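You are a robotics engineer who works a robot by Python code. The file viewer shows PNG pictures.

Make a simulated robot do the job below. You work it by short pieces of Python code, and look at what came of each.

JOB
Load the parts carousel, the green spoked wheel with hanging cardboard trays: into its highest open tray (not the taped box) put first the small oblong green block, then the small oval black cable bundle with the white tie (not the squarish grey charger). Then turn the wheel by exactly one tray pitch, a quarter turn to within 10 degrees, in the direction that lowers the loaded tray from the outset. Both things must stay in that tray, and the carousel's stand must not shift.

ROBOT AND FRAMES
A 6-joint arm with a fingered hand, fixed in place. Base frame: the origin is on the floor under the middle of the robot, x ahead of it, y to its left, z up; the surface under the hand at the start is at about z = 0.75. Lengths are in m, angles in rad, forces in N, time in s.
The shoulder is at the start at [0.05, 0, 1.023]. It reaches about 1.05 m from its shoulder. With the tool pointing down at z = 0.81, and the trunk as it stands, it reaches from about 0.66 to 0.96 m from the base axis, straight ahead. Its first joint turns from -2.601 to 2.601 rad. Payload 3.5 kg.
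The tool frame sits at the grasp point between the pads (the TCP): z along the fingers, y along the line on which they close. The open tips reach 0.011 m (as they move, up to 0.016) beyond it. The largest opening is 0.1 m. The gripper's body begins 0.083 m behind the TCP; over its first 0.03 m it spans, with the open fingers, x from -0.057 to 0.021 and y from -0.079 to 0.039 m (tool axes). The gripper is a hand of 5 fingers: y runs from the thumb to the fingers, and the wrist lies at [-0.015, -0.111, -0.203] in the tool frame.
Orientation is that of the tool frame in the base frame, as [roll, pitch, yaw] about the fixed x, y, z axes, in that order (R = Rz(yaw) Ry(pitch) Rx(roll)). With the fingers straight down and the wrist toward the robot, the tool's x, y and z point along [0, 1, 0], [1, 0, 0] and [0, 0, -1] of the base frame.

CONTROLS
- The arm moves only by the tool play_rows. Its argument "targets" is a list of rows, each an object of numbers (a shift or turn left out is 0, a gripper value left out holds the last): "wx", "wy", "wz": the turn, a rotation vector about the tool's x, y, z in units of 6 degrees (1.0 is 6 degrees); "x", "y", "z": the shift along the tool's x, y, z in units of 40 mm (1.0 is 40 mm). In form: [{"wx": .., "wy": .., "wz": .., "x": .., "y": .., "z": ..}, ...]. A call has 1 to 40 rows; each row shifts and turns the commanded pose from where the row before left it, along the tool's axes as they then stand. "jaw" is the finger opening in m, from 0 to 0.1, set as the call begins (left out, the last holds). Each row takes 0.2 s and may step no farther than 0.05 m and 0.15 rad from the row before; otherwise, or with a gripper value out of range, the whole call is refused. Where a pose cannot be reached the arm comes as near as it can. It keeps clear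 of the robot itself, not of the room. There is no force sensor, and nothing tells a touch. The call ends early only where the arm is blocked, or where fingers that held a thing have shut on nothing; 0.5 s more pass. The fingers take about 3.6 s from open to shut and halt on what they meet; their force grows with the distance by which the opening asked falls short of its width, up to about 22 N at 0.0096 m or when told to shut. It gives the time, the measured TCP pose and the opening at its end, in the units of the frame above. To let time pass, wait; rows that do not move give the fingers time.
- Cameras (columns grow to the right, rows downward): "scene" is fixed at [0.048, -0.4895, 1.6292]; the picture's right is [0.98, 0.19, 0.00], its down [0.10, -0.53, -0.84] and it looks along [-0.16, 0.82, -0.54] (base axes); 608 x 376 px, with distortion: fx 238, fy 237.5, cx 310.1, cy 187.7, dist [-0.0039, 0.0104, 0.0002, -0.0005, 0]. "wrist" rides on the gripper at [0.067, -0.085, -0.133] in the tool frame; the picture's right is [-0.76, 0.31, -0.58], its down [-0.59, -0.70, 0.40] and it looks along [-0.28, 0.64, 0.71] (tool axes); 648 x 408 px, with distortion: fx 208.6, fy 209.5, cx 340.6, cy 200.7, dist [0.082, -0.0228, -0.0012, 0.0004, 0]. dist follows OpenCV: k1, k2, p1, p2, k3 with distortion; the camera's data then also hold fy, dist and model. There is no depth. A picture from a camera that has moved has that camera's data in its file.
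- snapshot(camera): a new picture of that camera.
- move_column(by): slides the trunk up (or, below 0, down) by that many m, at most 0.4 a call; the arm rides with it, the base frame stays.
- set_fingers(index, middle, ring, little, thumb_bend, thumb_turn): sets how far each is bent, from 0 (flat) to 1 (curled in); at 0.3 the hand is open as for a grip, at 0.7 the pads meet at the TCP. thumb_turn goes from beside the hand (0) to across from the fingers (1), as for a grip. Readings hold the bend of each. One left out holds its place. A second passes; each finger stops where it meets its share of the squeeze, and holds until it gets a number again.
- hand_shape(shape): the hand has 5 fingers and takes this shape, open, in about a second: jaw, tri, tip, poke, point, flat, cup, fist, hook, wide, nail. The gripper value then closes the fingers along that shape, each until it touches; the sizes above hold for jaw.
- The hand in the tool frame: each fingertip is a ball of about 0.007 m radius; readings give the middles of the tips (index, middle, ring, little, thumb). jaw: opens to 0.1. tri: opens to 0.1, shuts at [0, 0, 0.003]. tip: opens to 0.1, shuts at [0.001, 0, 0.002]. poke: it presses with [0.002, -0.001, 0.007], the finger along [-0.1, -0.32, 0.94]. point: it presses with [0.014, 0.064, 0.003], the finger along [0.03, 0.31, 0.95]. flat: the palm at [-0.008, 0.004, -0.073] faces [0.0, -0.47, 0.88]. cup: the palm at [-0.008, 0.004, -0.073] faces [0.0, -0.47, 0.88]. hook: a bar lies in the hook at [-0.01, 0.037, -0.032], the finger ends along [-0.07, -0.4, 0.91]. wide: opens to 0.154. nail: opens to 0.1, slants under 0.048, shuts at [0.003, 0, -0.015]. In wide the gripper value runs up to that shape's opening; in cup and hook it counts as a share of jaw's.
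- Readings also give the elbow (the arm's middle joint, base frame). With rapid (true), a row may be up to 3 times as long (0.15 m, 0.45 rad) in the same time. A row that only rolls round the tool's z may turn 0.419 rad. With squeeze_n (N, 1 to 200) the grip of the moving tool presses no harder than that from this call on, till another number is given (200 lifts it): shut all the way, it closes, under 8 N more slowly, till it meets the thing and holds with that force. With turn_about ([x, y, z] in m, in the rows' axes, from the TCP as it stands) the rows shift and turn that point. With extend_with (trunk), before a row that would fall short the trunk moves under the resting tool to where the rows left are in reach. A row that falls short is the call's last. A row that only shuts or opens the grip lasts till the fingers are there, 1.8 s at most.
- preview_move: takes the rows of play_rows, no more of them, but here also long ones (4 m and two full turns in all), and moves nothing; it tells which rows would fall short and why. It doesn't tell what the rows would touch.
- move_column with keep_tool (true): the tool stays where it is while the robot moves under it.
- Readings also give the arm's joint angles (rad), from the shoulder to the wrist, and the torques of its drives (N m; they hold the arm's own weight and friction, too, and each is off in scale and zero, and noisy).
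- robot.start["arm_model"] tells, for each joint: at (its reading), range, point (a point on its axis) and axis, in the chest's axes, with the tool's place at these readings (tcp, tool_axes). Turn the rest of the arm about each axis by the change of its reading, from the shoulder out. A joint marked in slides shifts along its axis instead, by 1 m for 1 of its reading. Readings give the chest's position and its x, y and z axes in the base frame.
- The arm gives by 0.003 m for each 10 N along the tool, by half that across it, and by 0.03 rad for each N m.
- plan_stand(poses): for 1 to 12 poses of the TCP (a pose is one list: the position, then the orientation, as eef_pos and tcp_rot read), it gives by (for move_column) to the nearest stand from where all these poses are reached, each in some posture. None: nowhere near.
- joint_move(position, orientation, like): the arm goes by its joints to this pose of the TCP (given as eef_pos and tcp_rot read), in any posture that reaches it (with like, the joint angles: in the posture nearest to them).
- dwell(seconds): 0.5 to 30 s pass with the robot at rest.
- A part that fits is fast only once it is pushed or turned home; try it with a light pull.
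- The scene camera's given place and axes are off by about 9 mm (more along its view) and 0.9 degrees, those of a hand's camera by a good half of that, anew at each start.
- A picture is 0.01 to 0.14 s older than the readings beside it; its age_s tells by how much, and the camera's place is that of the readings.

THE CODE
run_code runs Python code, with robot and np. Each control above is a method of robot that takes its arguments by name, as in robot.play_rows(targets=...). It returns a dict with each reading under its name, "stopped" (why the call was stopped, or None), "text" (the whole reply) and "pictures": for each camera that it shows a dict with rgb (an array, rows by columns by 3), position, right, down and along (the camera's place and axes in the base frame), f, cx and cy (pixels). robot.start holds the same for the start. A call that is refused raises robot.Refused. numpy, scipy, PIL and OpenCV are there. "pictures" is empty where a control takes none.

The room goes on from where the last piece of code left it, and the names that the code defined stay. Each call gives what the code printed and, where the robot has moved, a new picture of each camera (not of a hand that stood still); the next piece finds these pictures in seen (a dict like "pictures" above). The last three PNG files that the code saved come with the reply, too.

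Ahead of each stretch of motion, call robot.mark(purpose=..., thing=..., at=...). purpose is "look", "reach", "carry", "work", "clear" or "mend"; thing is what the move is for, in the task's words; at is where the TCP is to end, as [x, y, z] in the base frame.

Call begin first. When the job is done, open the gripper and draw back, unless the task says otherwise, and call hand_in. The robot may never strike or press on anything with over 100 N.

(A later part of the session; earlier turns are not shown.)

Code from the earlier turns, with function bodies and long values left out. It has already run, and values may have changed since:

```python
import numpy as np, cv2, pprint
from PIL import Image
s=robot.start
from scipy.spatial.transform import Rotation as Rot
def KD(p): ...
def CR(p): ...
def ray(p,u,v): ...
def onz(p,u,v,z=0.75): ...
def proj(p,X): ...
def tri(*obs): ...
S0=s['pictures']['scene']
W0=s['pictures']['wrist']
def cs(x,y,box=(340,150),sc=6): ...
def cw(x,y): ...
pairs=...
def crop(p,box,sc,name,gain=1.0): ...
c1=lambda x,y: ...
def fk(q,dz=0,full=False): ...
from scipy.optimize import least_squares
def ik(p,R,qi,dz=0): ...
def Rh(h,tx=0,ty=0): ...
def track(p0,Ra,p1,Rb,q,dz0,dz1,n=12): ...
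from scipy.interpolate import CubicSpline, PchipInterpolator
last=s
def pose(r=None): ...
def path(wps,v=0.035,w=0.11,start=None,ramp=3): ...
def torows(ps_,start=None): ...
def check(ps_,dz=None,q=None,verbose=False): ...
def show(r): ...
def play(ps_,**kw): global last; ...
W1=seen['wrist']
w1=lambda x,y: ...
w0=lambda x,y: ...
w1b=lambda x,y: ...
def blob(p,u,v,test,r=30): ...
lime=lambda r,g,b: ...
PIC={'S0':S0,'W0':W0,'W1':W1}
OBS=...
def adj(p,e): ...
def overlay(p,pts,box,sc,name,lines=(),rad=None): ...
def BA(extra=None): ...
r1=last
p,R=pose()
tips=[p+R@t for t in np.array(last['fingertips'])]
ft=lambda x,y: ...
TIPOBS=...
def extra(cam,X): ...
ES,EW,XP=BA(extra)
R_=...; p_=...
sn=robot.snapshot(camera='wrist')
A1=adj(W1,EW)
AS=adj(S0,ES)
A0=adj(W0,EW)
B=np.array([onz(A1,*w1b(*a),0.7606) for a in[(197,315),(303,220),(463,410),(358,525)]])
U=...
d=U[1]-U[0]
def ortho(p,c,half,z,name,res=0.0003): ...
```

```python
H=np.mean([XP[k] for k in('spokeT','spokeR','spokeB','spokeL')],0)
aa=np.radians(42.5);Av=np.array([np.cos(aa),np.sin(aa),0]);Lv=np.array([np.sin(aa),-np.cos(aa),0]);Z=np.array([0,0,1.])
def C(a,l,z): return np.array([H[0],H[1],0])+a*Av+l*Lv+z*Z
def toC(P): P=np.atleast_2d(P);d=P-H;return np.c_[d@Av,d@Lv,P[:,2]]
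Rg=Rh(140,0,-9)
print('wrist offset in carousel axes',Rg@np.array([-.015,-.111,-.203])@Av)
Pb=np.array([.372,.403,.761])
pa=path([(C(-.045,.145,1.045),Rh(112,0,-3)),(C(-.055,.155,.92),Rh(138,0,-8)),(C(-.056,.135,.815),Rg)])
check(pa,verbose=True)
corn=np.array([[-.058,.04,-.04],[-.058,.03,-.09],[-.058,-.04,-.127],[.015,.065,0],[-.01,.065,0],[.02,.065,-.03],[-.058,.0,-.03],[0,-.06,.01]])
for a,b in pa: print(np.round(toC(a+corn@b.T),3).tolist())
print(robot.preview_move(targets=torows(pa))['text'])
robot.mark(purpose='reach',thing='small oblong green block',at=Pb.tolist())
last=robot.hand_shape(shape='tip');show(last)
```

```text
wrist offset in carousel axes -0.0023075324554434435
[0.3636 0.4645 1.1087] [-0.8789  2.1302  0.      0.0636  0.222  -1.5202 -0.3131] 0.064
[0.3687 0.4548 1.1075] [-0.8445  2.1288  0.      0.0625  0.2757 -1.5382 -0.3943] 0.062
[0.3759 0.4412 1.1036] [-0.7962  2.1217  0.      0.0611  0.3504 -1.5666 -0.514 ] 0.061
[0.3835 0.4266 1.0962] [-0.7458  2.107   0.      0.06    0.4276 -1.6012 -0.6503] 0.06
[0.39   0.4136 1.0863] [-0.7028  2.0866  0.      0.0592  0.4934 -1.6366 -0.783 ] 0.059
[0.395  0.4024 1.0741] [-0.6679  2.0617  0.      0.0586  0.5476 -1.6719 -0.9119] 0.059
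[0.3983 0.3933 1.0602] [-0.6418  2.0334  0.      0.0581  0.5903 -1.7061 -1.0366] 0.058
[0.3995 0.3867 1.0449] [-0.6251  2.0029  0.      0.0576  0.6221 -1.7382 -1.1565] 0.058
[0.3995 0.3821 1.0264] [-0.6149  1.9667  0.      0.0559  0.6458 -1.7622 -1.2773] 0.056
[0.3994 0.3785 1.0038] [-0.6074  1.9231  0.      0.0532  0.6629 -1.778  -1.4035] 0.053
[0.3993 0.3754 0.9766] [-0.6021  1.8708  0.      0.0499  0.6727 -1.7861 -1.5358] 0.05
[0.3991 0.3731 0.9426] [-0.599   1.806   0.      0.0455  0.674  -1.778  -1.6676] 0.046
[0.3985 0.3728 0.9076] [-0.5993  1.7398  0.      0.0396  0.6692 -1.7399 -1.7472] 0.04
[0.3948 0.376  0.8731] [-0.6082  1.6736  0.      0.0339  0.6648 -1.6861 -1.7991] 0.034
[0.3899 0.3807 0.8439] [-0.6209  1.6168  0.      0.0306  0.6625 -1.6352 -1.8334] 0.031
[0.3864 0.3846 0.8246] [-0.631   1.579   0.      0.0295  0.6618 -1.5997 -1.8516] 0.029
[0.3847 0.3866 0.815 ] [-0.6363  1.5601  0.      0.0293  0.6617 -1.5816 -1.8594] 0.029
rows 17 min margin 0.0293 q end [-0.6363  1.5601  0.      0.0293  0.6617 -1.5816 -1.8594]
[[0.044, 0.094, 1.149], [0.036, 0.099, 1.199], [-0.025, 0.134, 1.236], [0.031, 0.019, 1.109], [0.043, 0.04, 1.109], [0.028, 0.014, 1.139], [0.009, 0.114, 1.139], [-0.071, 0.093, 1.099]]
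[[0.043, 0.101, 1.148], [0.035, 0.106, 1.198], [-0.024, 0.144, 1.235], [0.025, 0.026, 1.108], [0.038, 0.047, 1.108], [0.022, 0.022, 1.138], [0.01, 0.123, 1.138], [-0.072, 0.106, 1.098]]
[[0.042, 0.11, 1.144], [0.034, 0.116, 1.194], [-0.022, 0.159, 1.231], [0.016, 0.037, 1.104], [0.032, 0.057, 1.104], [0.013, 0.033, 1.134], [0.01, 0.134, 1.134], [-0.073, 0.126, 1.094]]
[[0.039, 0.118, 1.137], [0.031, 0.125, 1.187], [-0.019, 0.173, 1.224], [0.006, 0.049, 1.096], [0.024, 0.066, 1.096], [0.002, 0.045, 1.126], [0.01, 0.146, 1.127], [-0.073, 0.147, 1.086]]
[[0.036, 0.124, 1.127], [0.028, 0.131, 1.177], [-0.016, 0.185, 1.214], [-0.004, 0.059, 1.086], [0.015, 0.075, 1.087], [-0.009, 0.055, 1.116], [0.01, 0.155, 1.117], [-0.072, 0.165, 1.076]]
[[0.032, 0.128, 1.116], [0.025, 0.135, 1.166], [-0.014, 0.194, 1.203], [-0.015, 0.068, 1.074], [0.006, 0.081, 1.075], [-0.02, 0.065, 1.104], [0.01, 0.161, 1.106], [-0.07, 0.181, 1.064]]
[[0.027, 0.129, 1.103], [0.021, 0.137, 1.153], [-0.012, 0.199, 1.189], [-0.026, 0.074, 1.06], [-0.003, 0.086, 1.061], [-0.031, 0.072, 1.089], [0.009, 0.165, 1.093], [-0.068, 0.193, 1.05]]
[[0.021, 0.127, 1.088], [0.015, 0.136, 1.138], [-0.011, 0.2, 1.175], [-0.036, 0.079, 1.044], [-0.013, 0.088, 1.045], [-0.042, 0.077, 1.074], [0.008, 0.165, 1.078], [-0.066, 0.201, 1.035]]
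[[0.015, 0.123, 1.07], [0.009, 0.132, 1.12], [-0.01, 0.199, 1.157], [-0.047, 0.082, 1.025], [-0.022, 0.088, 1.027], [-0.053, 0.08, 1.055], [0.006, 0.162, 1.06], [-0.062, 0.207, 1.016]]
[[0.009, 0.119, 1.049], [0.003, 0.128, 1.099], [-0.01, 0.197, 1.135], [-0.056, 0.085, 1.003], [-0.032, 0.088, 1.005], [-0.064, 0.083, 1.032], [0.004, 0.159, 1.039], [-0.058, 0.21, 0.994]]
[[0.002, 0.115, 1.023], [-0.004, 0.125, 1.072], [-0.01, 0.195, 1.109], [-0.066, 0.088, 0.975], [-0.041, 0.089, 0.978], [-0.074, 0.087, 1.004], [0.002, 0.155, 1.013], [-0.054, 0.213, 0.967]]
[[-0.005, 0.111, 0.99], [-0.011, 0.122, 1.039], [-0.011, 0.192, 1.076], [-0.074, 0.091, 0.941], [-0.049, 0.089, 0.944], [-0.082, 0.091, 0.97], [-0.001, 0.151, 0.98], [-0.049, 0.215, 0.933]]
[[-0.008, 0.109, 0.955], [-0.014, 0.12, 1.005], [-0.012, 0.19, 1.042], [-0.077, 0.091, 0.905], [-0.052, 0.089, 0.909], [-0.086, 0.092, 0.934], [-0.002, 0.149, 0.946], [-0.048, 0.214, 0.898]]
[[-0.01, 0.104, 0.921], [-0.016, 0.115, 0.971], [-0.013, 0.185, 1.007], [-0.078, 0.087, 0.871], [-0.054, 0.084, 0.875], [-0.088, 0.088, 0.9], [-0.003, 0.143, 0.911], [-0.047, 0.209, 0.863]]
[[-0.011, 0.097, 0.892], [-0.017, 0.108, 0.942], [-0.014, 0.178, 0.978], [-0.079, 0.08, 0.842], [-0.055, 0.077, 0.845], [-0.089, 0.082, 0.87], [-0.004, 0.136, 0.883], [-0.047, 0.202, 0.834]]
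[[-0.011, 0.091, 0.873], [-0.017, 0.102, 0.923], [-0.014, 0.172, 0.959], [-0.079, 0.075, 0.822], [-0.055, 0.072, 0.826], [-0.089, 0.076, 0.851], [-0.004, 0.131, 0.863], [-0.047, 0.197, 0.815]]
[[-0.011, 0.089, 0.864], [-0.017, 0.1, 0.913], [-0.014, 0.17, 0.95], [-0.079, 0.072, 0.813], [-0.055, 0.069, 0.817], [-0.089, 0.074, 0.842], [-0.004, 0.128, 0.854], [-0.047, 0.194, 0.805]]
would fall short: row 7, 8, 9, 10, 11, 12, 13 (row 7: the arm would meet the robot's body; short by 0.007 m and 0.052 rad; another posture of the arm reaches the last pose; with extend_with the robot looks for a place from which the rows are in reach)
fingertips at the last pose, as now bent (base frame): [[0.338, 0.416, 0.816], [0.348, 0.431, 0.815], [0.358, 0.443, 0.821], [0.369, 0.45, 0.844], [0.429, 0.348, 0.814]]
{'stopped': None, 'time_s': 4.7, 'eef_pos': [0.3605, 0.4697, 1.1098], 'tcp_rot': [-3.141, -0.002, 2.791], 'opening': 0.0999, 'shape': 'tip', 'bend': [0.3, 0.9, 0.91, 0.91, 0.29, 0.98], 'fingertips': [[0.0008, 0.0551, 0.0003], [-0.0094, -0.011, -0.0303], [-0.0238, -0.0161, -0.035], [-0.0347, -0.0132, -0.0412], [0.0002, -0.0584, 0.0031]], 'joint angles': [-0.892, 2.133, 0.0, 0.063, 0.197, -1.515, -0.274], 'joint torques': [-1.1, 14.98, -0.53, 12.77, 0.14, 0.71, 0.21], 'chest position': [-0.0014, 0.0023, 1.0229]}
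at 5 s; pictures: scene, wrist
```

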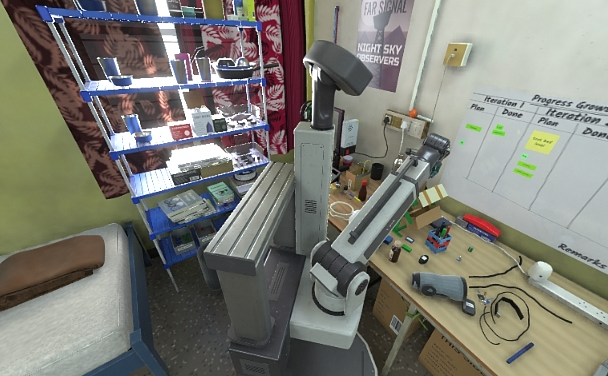

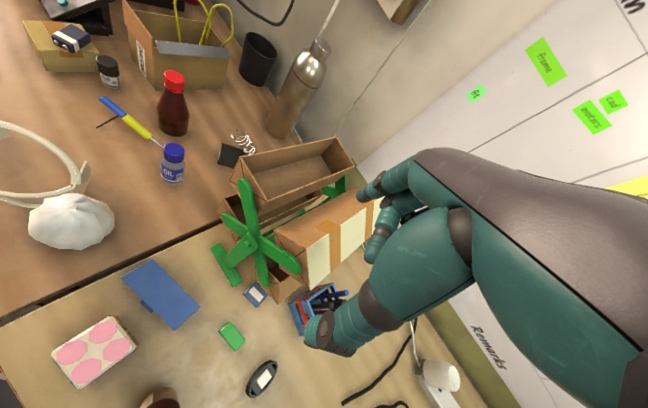

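```python
W1t=seen['wrist'];r1t=last
Rg=Rh(140,0,-13)
pa=path([(C(-.045,.155,1.04),Rh(108,0,-11)),(C(-.052,.165,.92),Rh(136,0,-17)),(C(-.055,.13,.805),Rg)])
pb=path([(np.array([.372,.403,.761]),Rg)],start=pa[-1],v=.015)
check(pa+pb,verbose=True)
for a,b in pa+pb: print(np.round(toC(a+corn@b.T),3).tolist())
print(robot.preview_move(targets=torows(pa+pb))['text'])
crop(W1t,(280,130,520,370),4,'a.png',1.4)
```

```text
[0.3635 0.4641 1.1091] [-0.8829  2.1322  0.      0.0625  0.2113 -1.517  -0.3118] 0.062
[0.3693 0.4533 1.1068] [-0.8531  2.1319  0.      0.0582  0.2471 -1.5253 -0.3936] 0.058
[0.3776 0.4378 1.1015] [-0.8092  2.1273  0.      0.0519  0.3006 -1.5374 -0.5159] 0.052
[0.3865 0.4213 1.0929] [-0.7605  2.1158  0.      0.0449  0.3614 -1.5519 -0.6572] 0.045
[0.3941 0.4067 1.0819] [-0.7159  2.0982  0.      0.0385  0.4189 -1.5669 -0.7964] 0.038
[0.4003 0.3945 1.0691] [-0.6773  2.0754  0.      0.0329  0.4714 -1.5825 -0.9323] 0.033
[0.4045 0.3851 1.0547] [-0.6465  2.0482  0.      0.0282  0.5176 -1.5985 -1.0635] 0.028
[0.4063 0.3791 1.0391] [-0.6256  2.0176  0.      0.0245  0.5562 -1.614  -1.1882] 0.025
[0.4068 0.3755 1.0221] [-0.6096  1.9824  0.      0.0211  0.5931 -1.626  -1.311 ] 0.021
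[0.4072 0.3726 1.0032] [-0.5944  1.9419  0.      0.0179  0.6291 -1.6357 -1.4362] 0.018
[0.4075 0.3702 0.9816] [-0.5809  1.8953  0.      0.0153  0.661  -1.6443 -1.5643] 0.015
[0.4078 0.3682 0.9548] [-0.5697  1.8378  0.      0.0134  0.6864 -1.6489 -1.698 ] 0.013
[0.4079 0.3672 0.9218] [-0.5647  1.7694  0.      0.0115  0.6963 -1.6367 -1.8105] 0.012
[0.4048 0.3698 0.889 ] [-0.5734  1.7035  0.      0.01    0.693  -1.6061 -1.8679] 0.01
[0.3976 0.3762 0.8575] [-0.5936  1.64    0.      0.0104  0.6889 -1.572  -1.9003] 0.01
[0.3899 0.3833 0.8311] [-0.6157  1.5875  0.      0.0125  0.6846 -1.5407 -1.913 ] 0.012
[0.3847 0.3884 0.8137] [-0.6317  1.5532  0.      0.0148  0.6813 -1.5189 -1.9148] 0.015
[0.382 0.391 0.805] [-0.6399  1.5363  0.      0.0163  0.6794 -1.5077 -1.9139] 0.016
[0.3812 0.392  0.8013] [-0.6425  1.5289  0.      0.0164  0.6797 -1.5003 -1.9165] 0.016
[0.3795 0.394  0.794 ] [-0.6478  1.5141  0.      0.0166  0.6804 -1.4855 -1.9217] 0.017
[0.377 0.397 0.783] [-0.6556  1.492   0.      0.0172  0.6817 -1.4634 -1.9296] 0.017
[0.3745 0.4    0.772 ] [-0.6635  1.47    0.      0.018   0.6833 -1.4413 -1.9374] 0.018
[0.3728 0.402  0.7647] [-0.6688  1.4553  0.      0.0188  0.6846 -1.4266 -1.9427] 0.019
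[0.372 0.403 0.761] [-0.6714  1.448   0.      0.0192  0.6853 -1.4193 -1.9453] 0.019
rows 24 min margin 0.01 q end [-0.6714  1.448   0.      0.0192  0.6853 -1.4193 -1.9453]
[[0.044, 0.095, 1.15], [0.035, 0.099, 1.2], [-0.027, 0.133, 1.236], [0.03, 0.019, 1.109], [0.042, 0.041, 1.109], [0.028, 0.014, 1.139], [0.009, 0.114, 1.14], [-0.072, 0.093, 1.099]]
[[0.042, 0.102, 1.149], [0.032, 0.107, 1.198], [-0.027, 0.143, 1.235], [0.025, 0.028, 1.107], [0.038, 0.049, 1.107], [0.021, 0.023, 1.137], [0.008, 0.124, 1.138], [-0.073, 0.108, 1.097]]
[[0.039, 0.113, 1.145], [0.029, 0.117, 1.195], [-0.029, 0.158, 1.231], [0.016, 0.041, 1.101], [0.031, 0.061, 1.103], [0.012, 0.036, 1.131], [0.007, 0.138, 1.135], [-0.074, 0.129, 1.091]]
[[0.035, 0.124, 1.138], [0.024, 0.128, 1.188], [-0.03, 0.173, 1.224], [0.006, 0.056, 1.092], [0.023, 0.074, 1.094], [0.001, 0.05, 1.122], [0.006, 0.151, 1.128], [-0.075, 0.152, 1.082]]
[[0.03, 0.132, 1.129], [0.019, 0.136, 1.178], [-0.031, 0.186, 1.214], [-0.003, 0.068, 1.081], [0.015, 0.084, 1.084], [-0.01, 0.063, 1.11], [0.005, 0.163, 1.118], [-0.074, 0.172, 1.071]]
[[0.026, 0.138, 1.117], [0.014, 0.142, 1.167], [-0.031, 0.196, 1.203], [-0.013, 0.078, 1.067], [0.007, 0.093, 1.071], [-0.021, 0.073, 1.096], [0.004, 0.171, 1.107], [-0.073, 0.189, 1.059]]
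[[0.021, 0.14, 1.104], [0.009, 0.145, 1.153], [-0.032, 0.203, 1.189], [-0.023, 0.086, 1.052], [-0.001, 0.098, 1.057], [-0.031, 0.081, 1.081], [0.003, 0.176, 1.094], [-0.071, 0.202, 1.045]]
[[0.016, 0.139, 1.09], [0.003, 0.144, 1.139], [-0.032, 0.205, 1.175], [-0.032, 0.09, 1.036], [-0.01, 0.1, 1.041], [-0.042, 0.085, 1.065], [0.002, 0.176, 1.08], [-0.068, 0.211, 1.029]]
[[0.011, 0.135, 1.074], [-0.002, 0.141, 1.122], [-0.032, 0.205, 1.159], [-0.041, 0.092, 1.019], [-0.017, 0.1, 1.024], [-0.051, 0.088, 1.047], [0.0, 0.174, 1.064], [-0.064, 0.216, 1.012]]
[[0.006, 0.132, 1.056], [-0.008, 0.139, 1.104], [-0.032, 0.205, 1.14], [-0.049, 0.094, 1.0], [-0.025, 0.099, 1.006], [-0.061, 0.091, 1.028], [-0.001, 0.171, 1.046], [-0.06, 0.22, 0.993]]
[[-0.0, 0.128, 1.035], [-0.014, 0.137, 1.084], [-0.032, 0.205, 1.119], [-0.057, 0.096, 0.978], [-0.033, 0.099, 0.984], [-0.069, 0.095, 1.006], [-0.002, 0.168, 1.026], [-0.055, 0.222, 0.972]]
[[-0.006, 0.125, 1.01], [-0.021, 0.135, 1.058], [-0.032, 0.205, 1.093], [-0.065, 0.099, 0.951], [-0.041, 0.099, 0.958], [-0.078, 0.099, 0.978], [-0.004, 0.165, 1.0], [-0.05, 0.224, 0.945]]
[[-0.011, 0.123, 0.977], [-0.025, 0.133, 1.025], [-0.031, 0.204, 1.06], [-0.07, 0.101, 0.917], [-0.046, 0.1, 0.925], [-0.084, 0.102, 0.945], [-0.005, 0.162, 0.967], [-0.046, 0.225, 0.912]]
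[[-0.012, 0.117, 0.944], [-0.026, 0.128, 0.992], [-0.03, 0.199, 1.027], [-0.073, 0.098, 0.885], [-0.049, 0.095, 0.892], [-0.086, 0.099, 0.912], [-0.006, 0.157, 0.934], [-0.044, 0.221, 0.88]]
[[-0.013, 0.106, 0.912], [-0.026, 0.118, 0.96], [-0.028, 0.188, 0.995], [-0.075, 0.088, 0.853], [-0.051, 0.086, 0.86], [-0.088, 0.09, 0.881], [-0.006, 0.146, 0.902], [-0.044, 0.211, 0.848]]
[[-0.014, 0.095, 0.884], [-0.025, 0.107, 0.933], [-0.025, 0.178, 0.969], [-0.077, 0.078, 0.827], [-0.053, 0.075, 0.834], [-0.089, 0.08, 0.855], [-0.006, 0.135, 0.875], [-0.044, 0.2, 0.821]]
[[-0.013, 0.088, 0.866], [-0.024, 0.099, 0.915], [-0.023, 0.17, 0.951], [-0.078, 0.071, 0.81], [-0.054, 0.068, 0.816], [-0.09, 0.073, 0.838], [-0.006, 0.127, 0.856], [-0.045, 0.193, 0.804]]
[[-0.013, 0.084, 0.857], [-0.023, 0.096, 0.906], [-0.022, 0.166, 0.942], [-0.078, 0.067, 0.802], [-0.054, 0.064, 0.807], [-0.089, 0.069, 0.83], [-0.006, 0.124, 0.847], [-0.045, 0.189, 0.795]]
[[-0.013, 0.083, 0.853], [-0.023, 0.094, 0.902], [-0.022, 0.165, 0.938], [-0.078, 0.066, 0.798], [-0.054, 0.063, 0.804], [-0.089, 0.068, 0.826], [-0.006, 0.122, 0.844], [-0.045, 0.188, 0.792]]
[[-0.013, 0.08, 0.846], [-0.023, 0.092, 0.895], [-0.022, 0.162, 0.931], [-0.078, 0.064, 0.791], [-0.054, 0.06, 0.796], [-0.089, 0.065, 0.819], [-0.005, 0.12, 0.836], [-0.045, 0.185, 0.784]]
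[[-0.013, 0.076, 0.835], [-0.023, 0.088, 0.884], [-0.022, 0.158, 0.92], [-0.078, 0.06, 0.78], [-0.053, 0.056, 0.785], [-0.089, 0.061, 0.808], [-0.005, 0.116, 0.825], [-0.045, 0.181, 0.773]]
[[-0.013, 0.072, 0.824], [-0.022, 0.084, 0.873], [-0.022, 0.154, 0.909], [-0.077, 0.056, 0.769], [-0.053, 0.053, 0.774], [-0.089, 0.057, 0.797], [-0.005, 0.112, 0.814], [-0.044, 0.177, 0.762]]
[[-0.012, 0.07, 0.817], [-0.022, 0.081, 0.865], [-0.021, 0.152, 0.901], [-0.077, 0.053, 0.761], [-0.053, 0.05, 0.767], [-0.089, 0.055, 0.789], [-0.005, 0.109, 0.807], [-0.044, 0.175, 0.755]]
[[-0.012, 0.068, 0.813], [-0.022, 0.08, 0.862], [-0.021, 0.15, 0.898], [-0.077, 0.052, 0.758], [-0.053, 0.049, 0.763], [-0.089, 0.053, 0.786], [-0.005, 0.108, 0.803], [-0.044, 0.174, 0.751]]
would fall short: row 8, 9, 10, 11, 12, 13, 14 (row 8: the arm would meet the robot's body; short by 0.017 m and 0.105 rad; another posture of the arm reaches the last pose; with extend_with the robot looks for a place from which the rows are in reach)
fingertips at the last pose, as now bent (base frame): [[0.329, 0.436, 0.762], [0.381, 0.396, 0.793], [0.394, 0.403, 0.802], [0.398, 0.412, 0.81], [0.416, 0.365, 0.759]]
at 5 s; pictures: scene, wrist, a.png
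```

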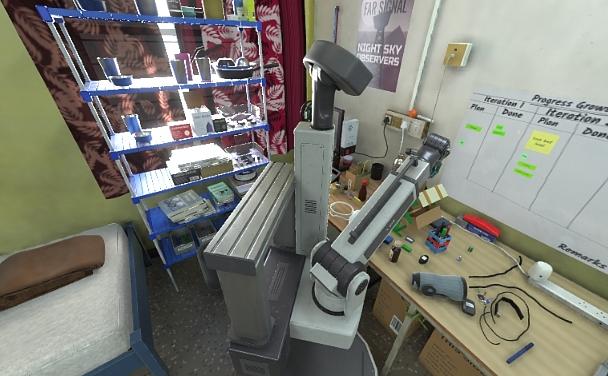

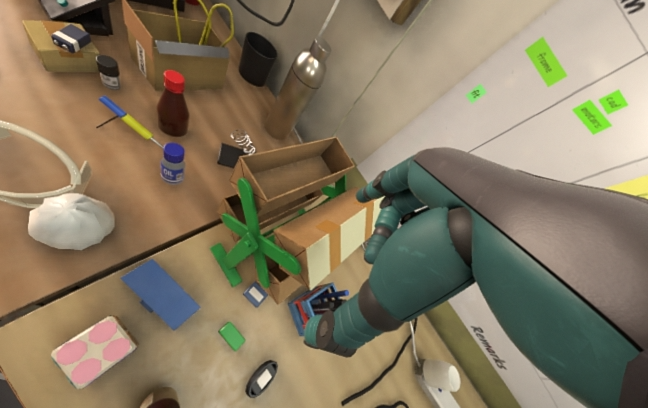

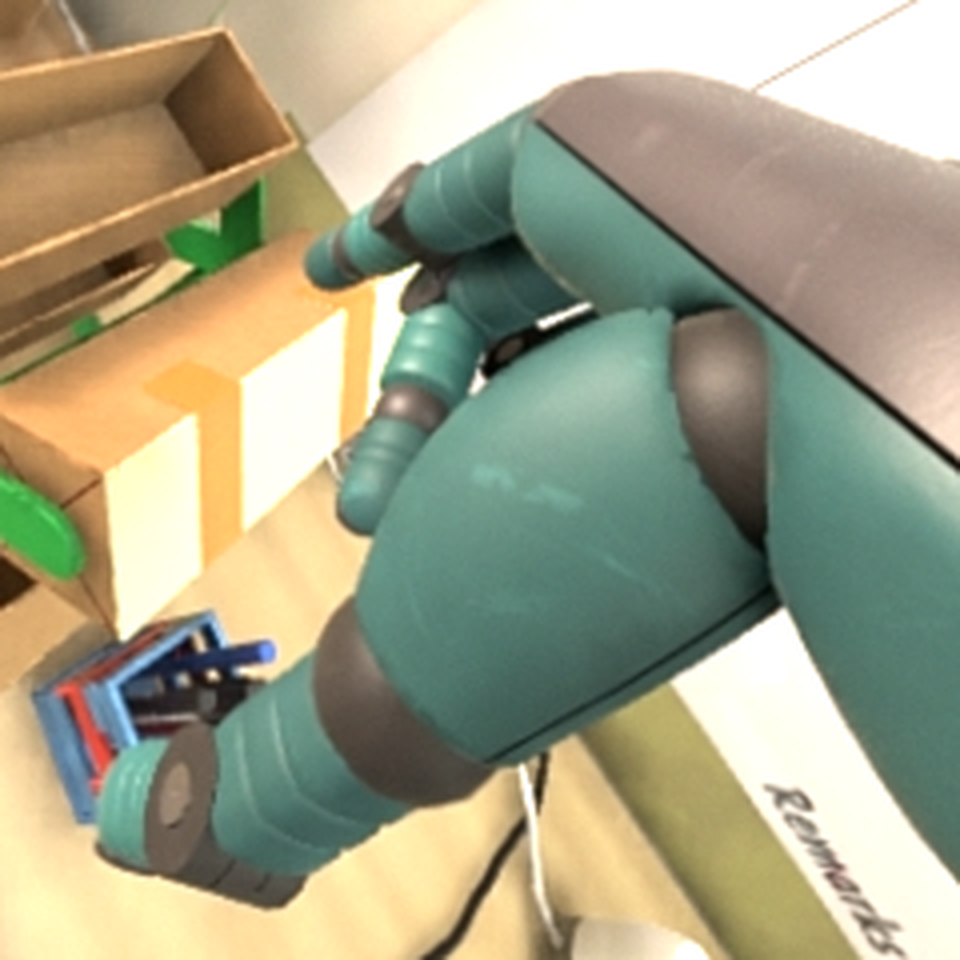

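```python
import re
CAMT=np.array([.067,-.085,-.133]);WR=np.array([-.0149,-.1112,-.2029])
def camfa(p,R,dz=0):
    sh=np.array([.0497,-.0007,1.0243+dz]);w=p+R@WR;f=(w-sh)/np.linalg.norm(w-sh);l=np.cross(Z,f);l/=np.linalg.norm(l);u=np.cross(f,l)
    c=p+R@CAMT-w;return np.array([c@f,c@l,c@u])
def short(ps_):
    t=robot.preview_move(targets=torows(ps_))['text']
    m=re.match(r'would fall short: row ([\d, ]+)',t)
    return ([int(x) for x in m.group(1).split(',')] if m else []),t
DATA=[]
for ps_ in (pa+pb, path([(C(-.045,.145,1.045),Rh(112,0,-3)),(C(-.055,.155,.92),Rh(138,0,-8)),(C(-.056,.135,.815),Rh(140,0,-9))]), path([(C(-.02,.17,.95),Rh(95,0,-5)),(C(-.02,.17,.88),Rh(110,0,-8)),(C(-.02,.17,.88),Rh(140,0,-15))])):
    sh,t=short(ps_)
    for i,(a,b) in enumerate(ps_):
        DATA.append((camfa(a,b),i+1 in sh));print(i+1,*DATA[-1])
```

```text
1 [-0.0412  0.0854 -0.0574] False
2 [-0.0475  0.0835 -0.0552] False
3 [-0.0562  0.0799 -0.0523] False
4 [-0.0653  0.0743 -0.0499] False
5 [-0.0729  0.0678 -0.0487] False
6 [-0.0791  0.0605 -0.0487] False
7 [-0.0837  0.0528 -0.0498] False
8 [-0.0868  0.0452 -0.052 ] True
9 [-0.0883  0.0379 -0.0552] True
10 [-0.0883  0.0308 -0.0594] True
11 [-0.0869  0.0239 -0.0644] True
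12 [-0.0837  0.0171 -0.0705] True
13 [-0.0789  0.012  -0.0769] True
14 [-0.0744  0.0101 -0.0815] True
15 [-0.0705  0.0096 -0.0849] False
16 [-0.0677  0.0099 -0.0872] False
17 [-0.066   0.0104 -0.0884] False
18 [-0.0652  0.0108 -0.089 ] False
19 [-0.0645  0.0109 -0.0895] False
20 [-0.0631  0.0113 -0.0904] False
21 [-0.061   0.0118 -0.0918] False
22 [-0.0588  0.0124 -0.0931] False
23 [-0.0574  0.0127 -0.0939] False
24 [-0.0567  0.0129 -0.0943] False
1 [-0.0415  0.0859 -0.0563] False
2 [-0.0485  0.0849 -0.0522] False
3 [-0.0583  0.0819 -0.0466] False
4 [-0.0685  0.0765 -0.0416] False
5 [-0.0772  0.0696 -0.0384] False
6 [-0.0845  0.0616 -0.0368] False
7 [-0.0901  0.0529 -0.0369] True
8 [-0.0942  0.0441 -0.0383] True
9 [-0.0965  0.0354 -0.0414] True
10 [-0.0971  0.0268 -0.0462] True
11 [-0.0959  0.0183 -0.0525] True
12 [-0.0924  0.0109 -0.0602] True
13 [-0.0877  0.0082 -0.0672] True
14 [-0.0826  0.0078 -0.0735] False
15 [-0.0779  0.0082 -0.0784] False
16 [-0.0747  0.0088 -0.0814] False
17 [-0.0731  0.0091 -0.0828] False
1 [-0.0397  0.0859 -0.0577] False
2 [-0.0434  0.0851 -0.0562] False
3 [-0.0489  0.0832 -0.0544] False
4 [-0.0554  0.0798 -0.0533] False
5 [-0.0615  0.075  -0.0537] False
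6 [-0.0667  0.0688 -0.0557] False
7 [-0.0701  0.0616 -0.0597] False
8 [-0.071   0.0551 -0.0649] False
9 [-0.0709  0.048  -0.0703] False
10 [-0.0728  0.0406 -0.073 ] False
11 [-0.075   0.0331 -0.0745] False
12 [-0.0763  0.0257 -0.0762] False
13 [-0.0766  0.0184 -0.0779] False
14 [-0.0761  0.0125 -0.0796] False
15 [-0.0754  0.0086 -0.0807] False
16 [-0.075   0.0068 -0.0813] False
at 5 s; pictures: scene, wrist
```

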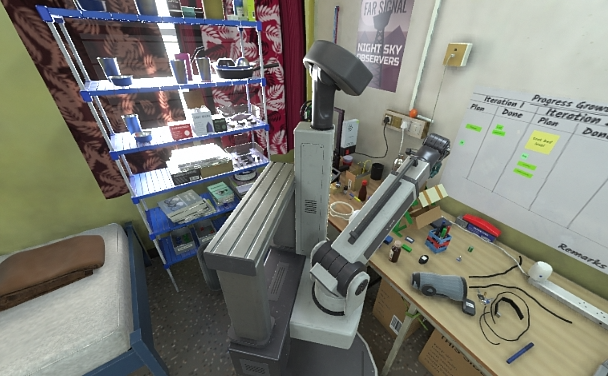

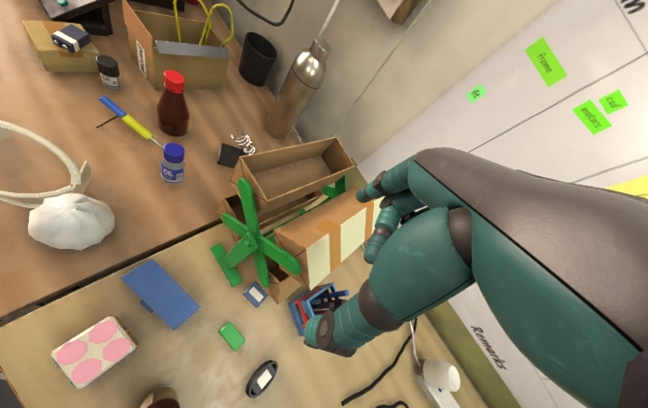

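```python
def toolcam(W,r):
    p,R=pose(r);q=dict(W);q['position']=R.T@(W['position']-p)
    for k in('right','down','along'):q[k]=R.T@W[k]
    return q
TC=adj(toolcam(W1t,r1t),EW);print(toolcam(W1t,r1t)['position'])
def onx(p,u,v,x):
    o,d=ray(p,u,v);return o+d*(x-o[0])/d[0]
f4=lambda x,y: cs(x,y,(280,130),4)
for k,a,x in [('itip',(332,262),.0008),('iDIP',(349,251),.003),('iPIP',(410,207),.006),('iMCP',(548,150),.011),('mtip',(370,500),-.0094),('mDIP',(410,405),-.01),('mPIP',(442,305),-.01),('rPIP',(515,360),-.027),('ttip',(140,805),0),('tIP',(187,795),0),('tMCP',(395,705),0),('tCMC',(730,430),0)]:
    print(k,onx(TC,*f4(*a),x))
print((proj(TC,np.array(last['fingertips']))-[280,130]+.5)*4)
print(toC([XP[k] for k in XP]).round(4),list(XP))
```

```text
[ 0.0662 -0.0845 -0.1333]
itip [ 0.0008  0.0528 -0.0005]
iDIP [ 0.003   0.0483 -0.0102]
iPIP [ 0.006   0.0438 -0.0325]
iMCP [ 0.011   0.0245 -0.0695]
mtip [-0.0094 -0.009  -0.0213]
mDIP [-0.01    0.0097 -0.0254]
mPIP [-0.01    0.0329 -0.0282]
rPIP [-0.027   0.0301 -0.0318]
ttip [ 0.     -0.0581  0.0023]
tIP [ 0.     -0.0567 -0.0094]
tMCP [ 0.     -0.0471 -0.0466]
tCMC [ 0.     -0.023  -0.0856]
[[332.5608 257.1119]
 [407.2027 498.8719]
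 [490.4853 571.5473]
 [574.1229 584.4579]
 [135.6656 807.3613]]
[[ 0.0069 -0.0898  0.9952]
 [ 0.0073 -0.0254  0.993 ]
 [ 0.1941 -0.0255  0.9946]
 [ 0.1919 -0.0895  0.9971]
 [ 0.0069 -0.0897  0.9326]
 [ 0.0055  0.0495  1.0159]
 [ 0.0052  0.0973  0.9729]
 [ 0.1953  0.0499  1.0153]
 [ 0.1953  0.0992  0.971 ]
 [ 0.0443  0.049   1.0168]
 [ 0.0679  0.0489  1.0166]
 [ 0.0429  0.0979  0.9727]
 [ 0.0678  0.0975  0.9735]
 [ 0.1342  0.0981  0.9734]
 [ 0.158   0.0979  0.9724]
 [ 0.0015 -0.0705  0.9771]
 [-0.0037  0.0677  0.9921]
 [-0.0004  0.0729  0.8567]
 [ 0.0026 -0.0702  0.8454]
 [-0.0117 -0.0001  0.916 ]
 [-0.0075  0.0433  0.7516]
 [-0.0073 -0.0442  0.7522]
 [ 0.007   0.0761  0.8979]
 [ 0.0061  0.1076  0.845 ]
 [ 0.0099  0.0816  0.7544]
 [-0.0547  0.1148  0.7606]
 [-0.0454  0.2035  0.7692]
 [ 0.1012  0.1647  0.8928]
 [ 0.3891 -0.0183  1.1705]
 [ 0.3927  0.0068  1.2564]] ['rimNL', 'rimNR', 'rimFR', 'rimFL', 'botNL', 'boxNT', 'boxNL', 'boxFT', 'boxFL', 't1nt', 't1ft', 't1nl', 't1fl', 't2nl', 't2fl', 'spokeT', 'spokeR', 'spokeB', 'spokeL', 'axle', 'footR', 'footL', 'btrayNRtop', 'btrayNRbot', 'sd', 'block', 'tie', 'penblue', 'n1', 'n2']
at 5 s; pictures: none, as the robot has not moved
```

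```python
Wn=robot.snapshot(camera='wrist')['pictures']['wrist']
Tn=toolcam(Wn,last);T=np.array(last['fingertips'])
overlay(Tn,T,(295,165,415,365),7,'a.png',rad=.007)
overlay(adj(Tn,EW),T,(295,165,415,365),7,'b.png',rad=.007)
im=np.hstack([np.array(Image.open(f)) for f in('a.png','b.png')]);Image.fromarray(np.clip(im*1.3,0,255).astype(np.uint8)).save('c.png')
import os;os.remove('a.png');os.remove('b.png')
print(robot.preview_move(targets=[{'x':0}])['text'], pose()[0]+T@pose()[1].T)
```

```text
every row is in reach
fingertips at the last pose, as now bent (base frame): [[0.379, 0.521, 1.111], [0.366, 0.455, 1.141], [0.378, 0.445, 1.146], [0.389, 0.444, 1.152], [0.341, 0.414, 1.108]] [[0.3787 0.5217 1.1095]
 [0.3656 0.4561 1.1401]
 [0.3774 0.4464 1.1448]
 [0.3886 0.4454 1.1509]
 [0.3402 0.4149 1.1067]]
at 5 s; pictures: scene, wrist, c.png
```

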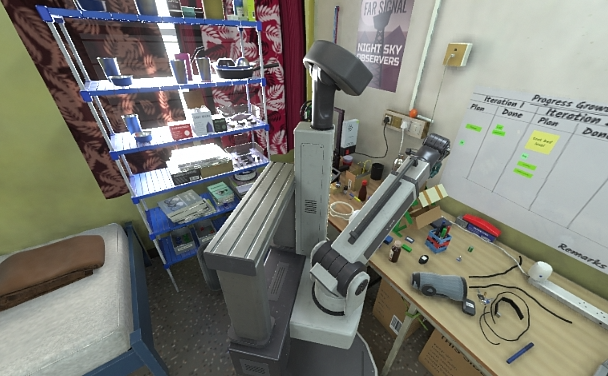

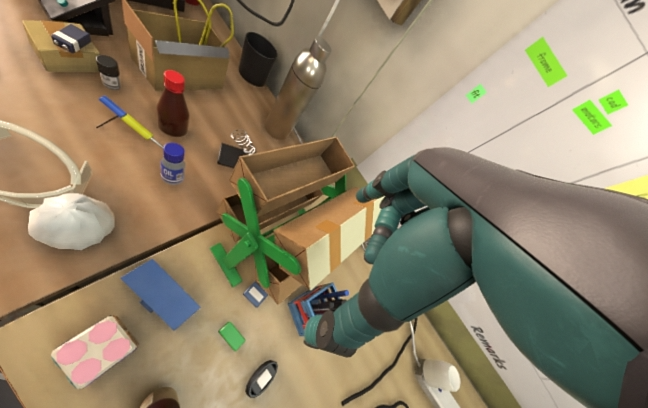

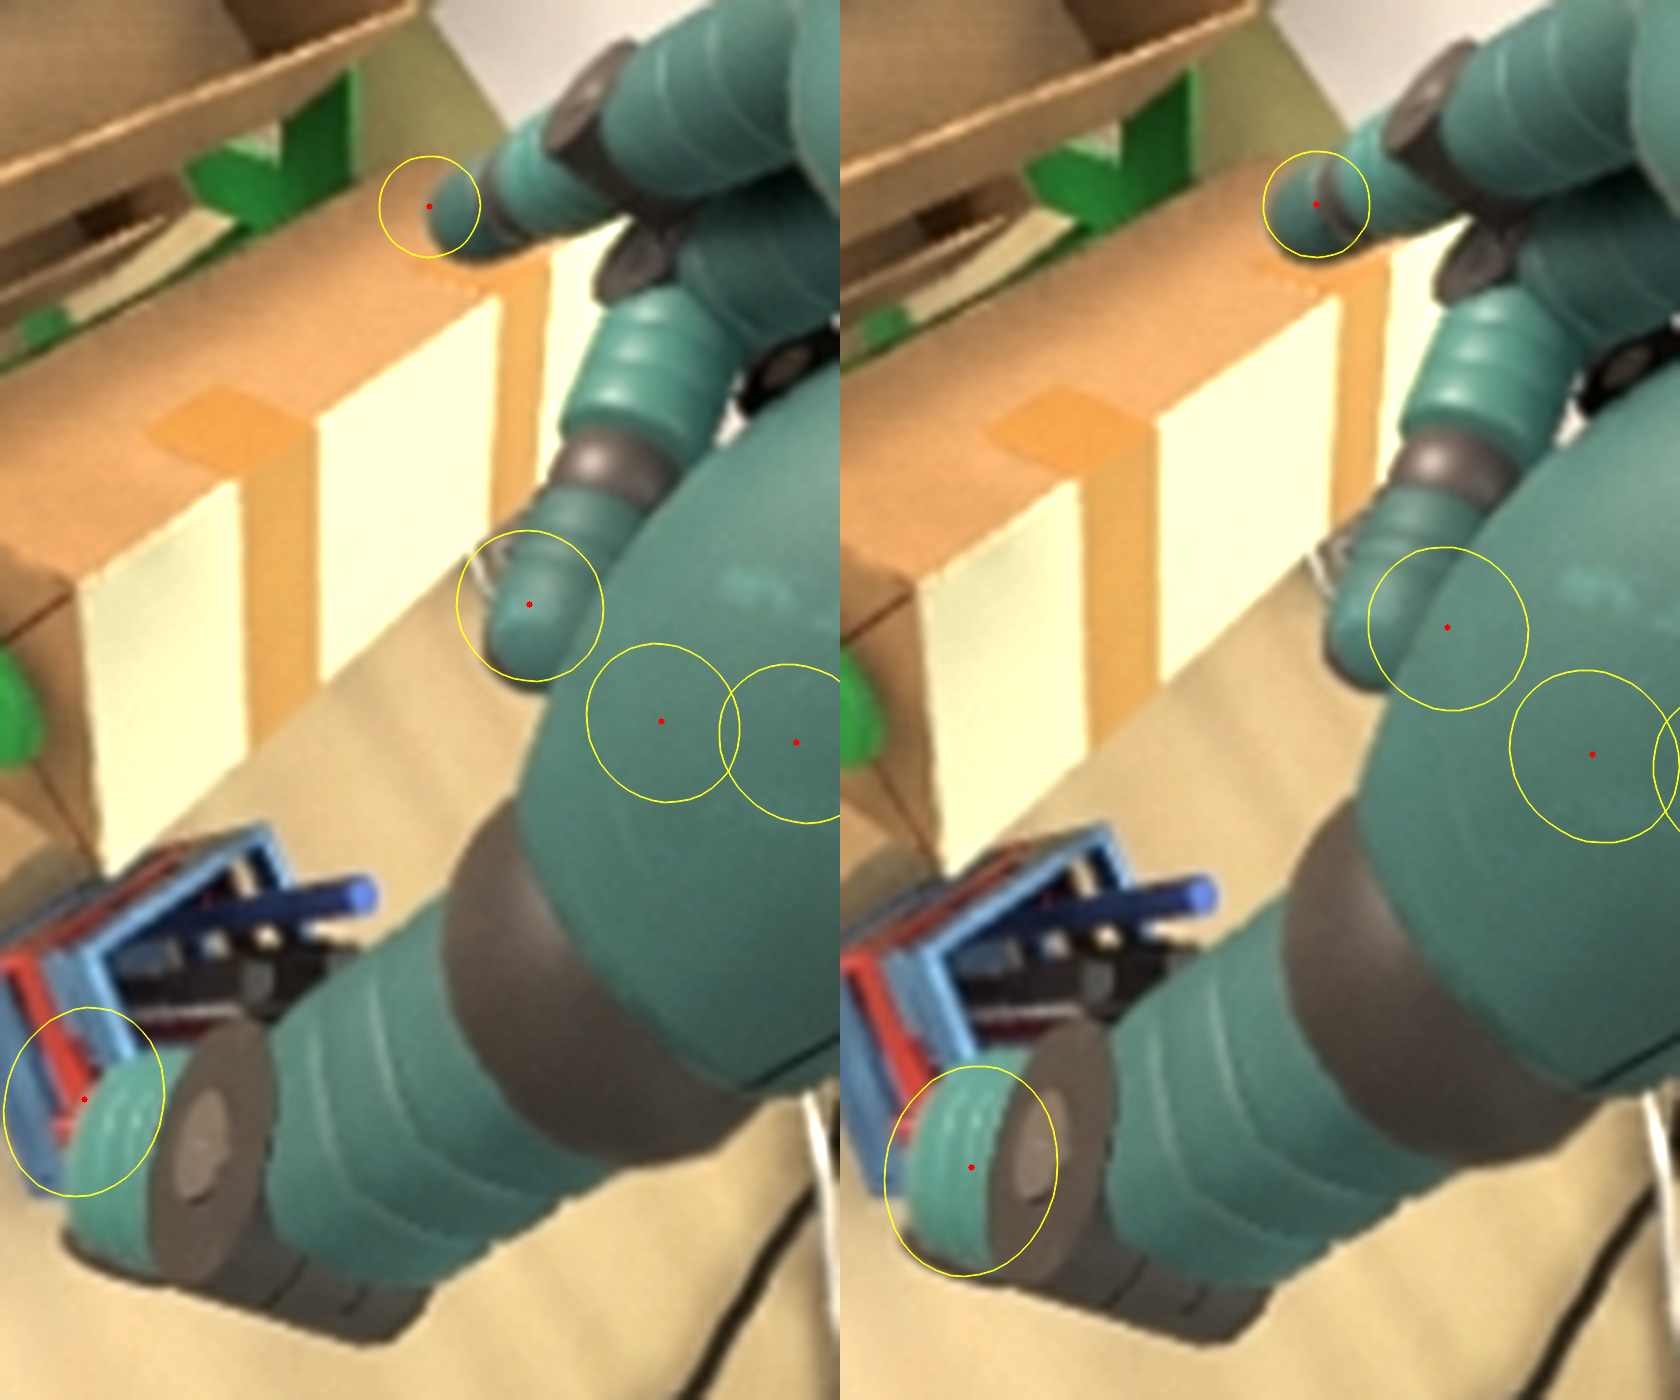

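```python
from scipy.optimize import minimize
def handsph(op=0.1):
    h=op/2+.006
    S=[(0,h,0,.008),(.003,.5*h+.026,-.014,.009),(.006,.25*h+.032,-.033,.011),(.011,.026,-.07,.014),
    (-.01,.03,-.03,.011),(-.01,.008,-.026,.009),(-.01,-.011,-.027,.008),(-.028,.028,-.033,.011),(-.026,.005,-.031,.009),(-.024,-.016,-.033,.008),
    (-.045,.024,-.042,.011),(-.04,.005,-.039,.009),(-.035,-.013,-.04,.008),(-.045,.02,-.076,.014),(-.028,.026,-.072,.014),(-.01,.028,-.07,.014),
    (-.043,-.005,-.093,.016),(-.04,-.03,-.11,.018),(.008,-.005,-.093,.016),(.005,-.03,-.11,.018),(-.017,-.005,-.095,.017),
    (0,-h-.002,.003,.008),(0,-.75*h-.015,-.012,.011),(0,-.35*h-.028,-.047,.014),(0,-.025,-.086,.02),(-.015,-.072,-.151,.042),(-.015,-.111,-.203,.07),(.067,-.085,-.133,.027)]
    return np.array(S)
def sbox(P,c,h,ang=0):
    d=P-np.array(c);ca,sa=np.cos(np.radians(ang)),np.sin(np.radians(ang))
    d=np.c_[d[:,0],ca*d[:,1]+sa*d[:,2],-sa*d[:,1]+ca*d[:,2]];q=np.abs(d)-h
    return np.linalg.norm(np.maximum(q,0),axis=1)+np.minimum(q.max(1),0)
OBST={'top':((.1,-.0575,.9635),(.094,.0325,.032),0),'box':((.1,.052,.971),(.095,.033,.033),-42),'btray':((.1,.065,.855),(.094,.0325,.032),31),
'sp1':((0,0,.918),(.003,.011,.1),-42),'sp2':((0,0,.918),(.003,.011,.1),48),'post':((-.008,0,.84),(.005,.013,.09),0),'pens':((.084,.172,.825),(.041,.038,.075),0),
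'bottle':((-.158,.125,.805),(.02,.02,.055),0),'drill':((-.13,.33,.78),(.06,.1,.035),0)}
def clear(ps_,S,skip=(),obst=None):
    P=toC(np.concatenate([a+S[:,:3]@b.T for a,b in ps_]));r=np.tile(S[:,3],len(ps_))
    return {k:(sbox(P,*o)-r).reshape(len(ps_),-1).min(1) for k,o in (obst or OBST).items() if k not in skip}
SH=np.array([.0497,-.0007,1.0235])
def interp(wps,n=30,v=.035,w=.11):
    P=np.array([a for a,b in wps]);Rs_=Rot.from_matrix([b for a,b in wps])
    d=np.maximum(np.maximum(np.linalg.norm(np.diff(P,axis=0),axis=1)/v,(Rs_[:-1].inv()*Rs_[1:]).magnitude()/w),1e-3);T=np.r_[0,np.cumsum(d)]
    Q=Rs_.as_quat()
    for i in range(1,len(Q)):
        if Q[i]@Q[i-1]<0:Q[i]*=-1
    tt=np.linspace(0,T[-1],n);return PchipInterpolator(T,P)(tt),Rot.from_quat(PchipInterpolator(T,Q)(tt))
def optpath(pre,mids,post,S,cl=.015,skip=(),obst=None,fmin=-.077):
    def mk(x): return [(m[0]+x[6*i:6*i+3]*.03,m[1]@Rot.from_rotvec(x[6*i+3:6*i+6]*.15).as_matrix()) for i,m in enumerate(mids)]
    def cost(x,rep=False):
        pp,rr=interp(pre+mk(x)+post);M=rr.as_matrix();ps_=list(zip(pp,M))
        dp=np.diff(pp,axis=0)/.035;dr=(rr[1:]*rr[:-1].inv()).as_rotvec()/.11;D=np.c_[dp,dr]
        L=np.linalg.norm(D,axis=1).sum()+3*np.sum(np.diff(D,axis=0)**2)
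        c=clear(ps_,S,skip,obst);f=np.array([camfa(a,b)[0] for a,b in ps_]);rad=np.linalg.norm(pp+M@WR-SH,axis=1)
        pen=sum(np.sum(np.maximum(cl-v,0)**2) for v in c.values())+4*np.sum(np.maximum(fmin-f,0)**2)+2*np.sum(np.maximum(.494-rad,0)**2)
        if rep:print('L',L,{k:round(v.min(),3) for k,v in c.items()},'cam',f.min(),'rad',rad.min())
        return L+pen*2e4
    r=minimize(cost,np.zeros(6*len(mids)),method='BFGS',options=dict(maxiter=60,eps=1e-3));cost(r.x,True);return mk(r.x)
def desc(ps_):
    for a,b in ps_:
        h=np.degrees(np.arctan2(b[1,1],b[0,1]));print(toC(a)[0],round(h,1),np.round(Rot.from_matrix(Rh(h).T@b).as_euler('XYZ',degrees=True),1))
Rg=Rh(140,0,-13)
pre_g=(Pb+Rg@np.array([0,-.008,-.04]),Rg)
m=optpath([pose()],[(C(-.04,.15,1.03),Rh(90,0,-7)),(C(-.04,.17,.9),Rh(120,0,-13))],[pre_g],handsph(.075),cl=.018)
pa=path(m+[pre_g]);desc(pa);check(pa);print(short(pa+path([(Pb,Rg)],start=pa[-1],v=.015))[1])
print({k:v.round(3) for k,v in clear(pa+[(Pb,Rg)],handsph(.1)).items()})
```

```text
L 15.524357254380874 {'top': np.float64(0.113), 'box': np.float64(0.018), 'btray': np.float64(0.017), 'sp1': np.float64(0.032), 'sp2': np.float64(0.019), 'post': np.float64(0.073), 'pens': np.float64(0.029), 'bottle': np.float64(0.033), 'drill': np.float64(0.042)} cam -0.07716240542543787 rad 0.48860105972469403
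[-0.0182  0.0634  1.1041] 71.4 [-0.4 -0.4 -0. ]
[-0.0191  0.075   1.0925] 74.5 [-1.3 -1.4  0. ]
[-0.0201  0.0916  1.0742] 79.2 [-2.4 -2.9 -0. ]
[-0.0208  0.1098  1.0519] 84.8 [-3.5 -4.5  0. ]
[-0.0209  0.1268  1.0286] 90.5 [-4.4 -5.9 -0. ]
[-0.0204  0.1425  1.0044] 96.3 [-5. -7. -0.]
[-0.0188  0.1595  0.9794] 102.1 [-5.7 -7.9 -0. ]
[-0.0178  0.1679  0.9533] 107.9 [-5.8 -8.8 -0. ]
[-0.019   0.1669  0.9263] 113.8 [-5.2 -9.7  0. ]
[-0.0225  0.1635  0.8992] 119.6 [ -4.5 -10.5  -0. ]
[-0.029   0.1571  0.8718] 125.3 [ -3.5 -11.4   0. ]
[-0.0387  0.1473  0.8442] 131.0 [ -2.4 -12.1   0. ]
[-0.0497  0.1363  0.8212] 135.7 [ -1.2 -12.6  -0. ]
[-0.0578  0.1279  0.8069] 138.6 [ -0.4 -12.9  -0. ]
[-0.0622  0.1235  0.8   ] 140.0 [  0. -13.   0.]
rows 15 min margin 0.0088 q end [-0.6517  1.5255  0.      0.0088  0.6797 -1.4918 -1.9115]
every row is in reach
fingertips at the last pose, as now bent (base frame): [[0.329, 0.436, 0.762], [0.382, 0.396, 0.793], [0.394, 0.403, 0.801], [0.399, 0.412, 0.81], [0.417, 0.365, 0.759]]
{'top': array([0.117, 0.113, 0.108, 0.106, 0.108, 0.115, 0.128, 0.134, 0.131,
       0.129, 0.131, 0.138, 0.133, 0.128, 0.127, 0.135]), 'box': array([0.08 , 0.068, 0.052, 0.036, 0.027, 0.018, 0.009, 0.011, 0.023,
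       0.035, 0.035, 0.042, 0.051, 0.057, 0.061, 0.08 ]), 'btray': array([0.201, 0.189, 0.17 , 0.148, 0.126, 0.104, 0.085, 0.064, 0.042,
       0.026, 0.021, 0.028, 0.017, 0.021, 0.026, 0.022]), 'sp1': array([0.103, 0.09 , 0.072, 0.052, 0.037, 0.026, 0.029, 0.036, 0.043,
       0.055, 0.059, 0.066, 0.072, 0.077, 0.079, 0.095]), 'sp2': array([0.146, 0.144, 0.139, 0.132, 0.124, 0.114, 0.106, 0.09 , 0.067,
       0.044, 0.024, 0.03 , 0.024, 0.019, 0.021, 0.018]), 'post': array([0.171, 0.162, 0.148, 0.133, 0.119, 0.109, 0.105, 0.101, 0.093,
       0.088, 0.081, 0.074, 0.07 , 0.07 , 0.071, 0.059]), 'pens': array([0.219, 0.206, 0.185, 0.161, 0.136, 0.111, 0.086, 0.064, 0.05 ,
       0.044, 0.03 , 0.036, 0.052, 0.064, 0.068, 0.061]), 'bottle': array([0.243, 0.231, 0.213, 0.192, 0.173, 0.158, 0.149, 0.141, 0.131,
       0.122, 0.101, 0.076, 0.053, 0.039, 0.033, 0.04 ]), 'drill': array([0.31 , 0.292, 0.266, 0.236, 0.207, 0.179, 0.151, 0.125, 0.101,
       0.077, 0.055, 0.038, 0.034, 0.037, 0.04 , 0.036])}
at 5 s; pictures: scene, wrist
```

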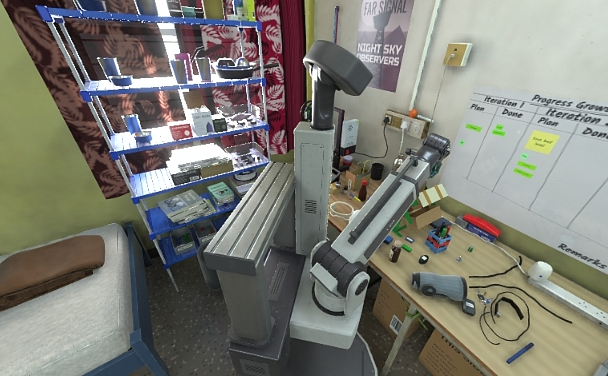

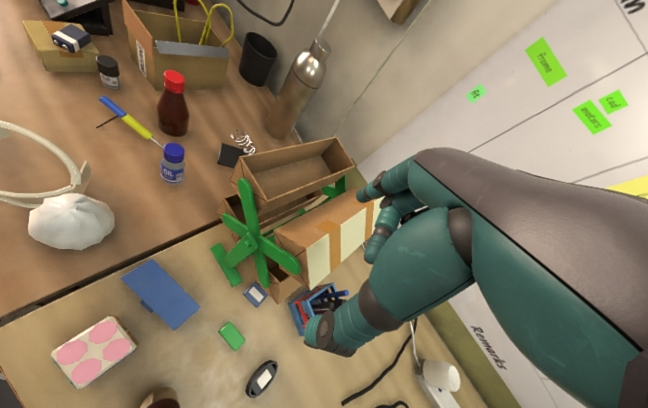

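```python
pre_g=(Pb-.004*Av+.008*Lv+.044*Z,Rg)
pa=path(m+[pre_g],v=.03,w=.095);check(pa);sh,t=short(pa);print(t)
print({k:round(v.min(),3) for k,v in clear(pa,handsph(.068)).items()})
assert not sh
r2=play(pa,jaw=0.068)
```

```text
rows 16 min margin 0.0123 q end [-0.6546  1.536   0.      0.0123  0.6792 -1.4982 -1.9026]
every row is in reach
fingertips at the last pose, as now bent (base frame): [[0.332, 0.428, 0.806], [0.384, 0.388, 0.837], [0.397, 0.395, 0.846], [0.401, 0.403, 0.854], [0.419, 0.356, 0.803]]
{'top': np.float64(0.115), 'box': np.float64(0.02), 'btray': np.float64(0.015), 'sp1': np.float64(0.035), 'sp2': np.float64(0.016), 'post': np.float64(0.071), 'pens': np.float64(0.029), 'bottle': np.float64(0.037), 'drill': np.float64(0.047)}
{'stopped': None, 'time_s': 8.3, 'eef_pos': [0.3734, 0.3929, 0.8052], 'tcp_rot': [3.141, 0.227, -2.271], 'opening': 0.0614, 'shape': 'tip', 'bend': [0.43, 0.91, 0.93, 0.96, 0.42, 1.0], 'fingertips': [[-0.0001, 0.041, 0.0026], [-0.0085, -0.0116, -0.0325], [-0.0248, -0.0172, -0.0414], [-0.0326, -0.0156, -0.0492], [0.0004, -0.0424, 0.003]], 'joint angles': [-0.649, 1.538, 0.0, 0.01, 0.681, -1.501, -1.906], 'joint torques': [0.16, 14.45, -1.26, -1.11, 0.88, -0.18, 0.28], 'chest position': [-0.0012, 0.0021, 1.0229]}
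err [-0.0011 -0.0015  0.0002] [ 0.0001  0.0001 -0.002 ]
at 9 s; pictures: scene, wrist
```

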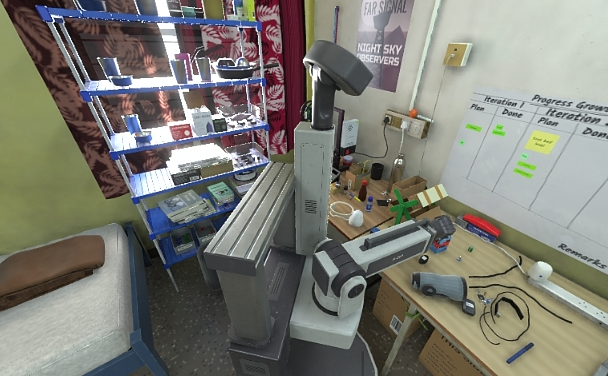

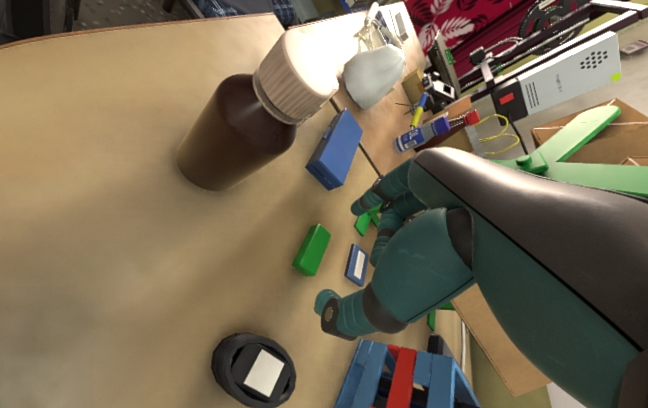

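```python
W2=seen['wrist'];S2=seen['scene']
crop(W2,(280,185,400,345),8,'a.png',1.3)
crop(W2,(200,318,310,408),10,'b.png',1.6)
crop(W2,(280,0,648,210),4,'c.png')
print(toolcam(W2,r2)['position'])
```

```text
[ 0.0638 -0.0851 -0.1331]
at 9 s; pictures: a.png, b.png, c.png
```

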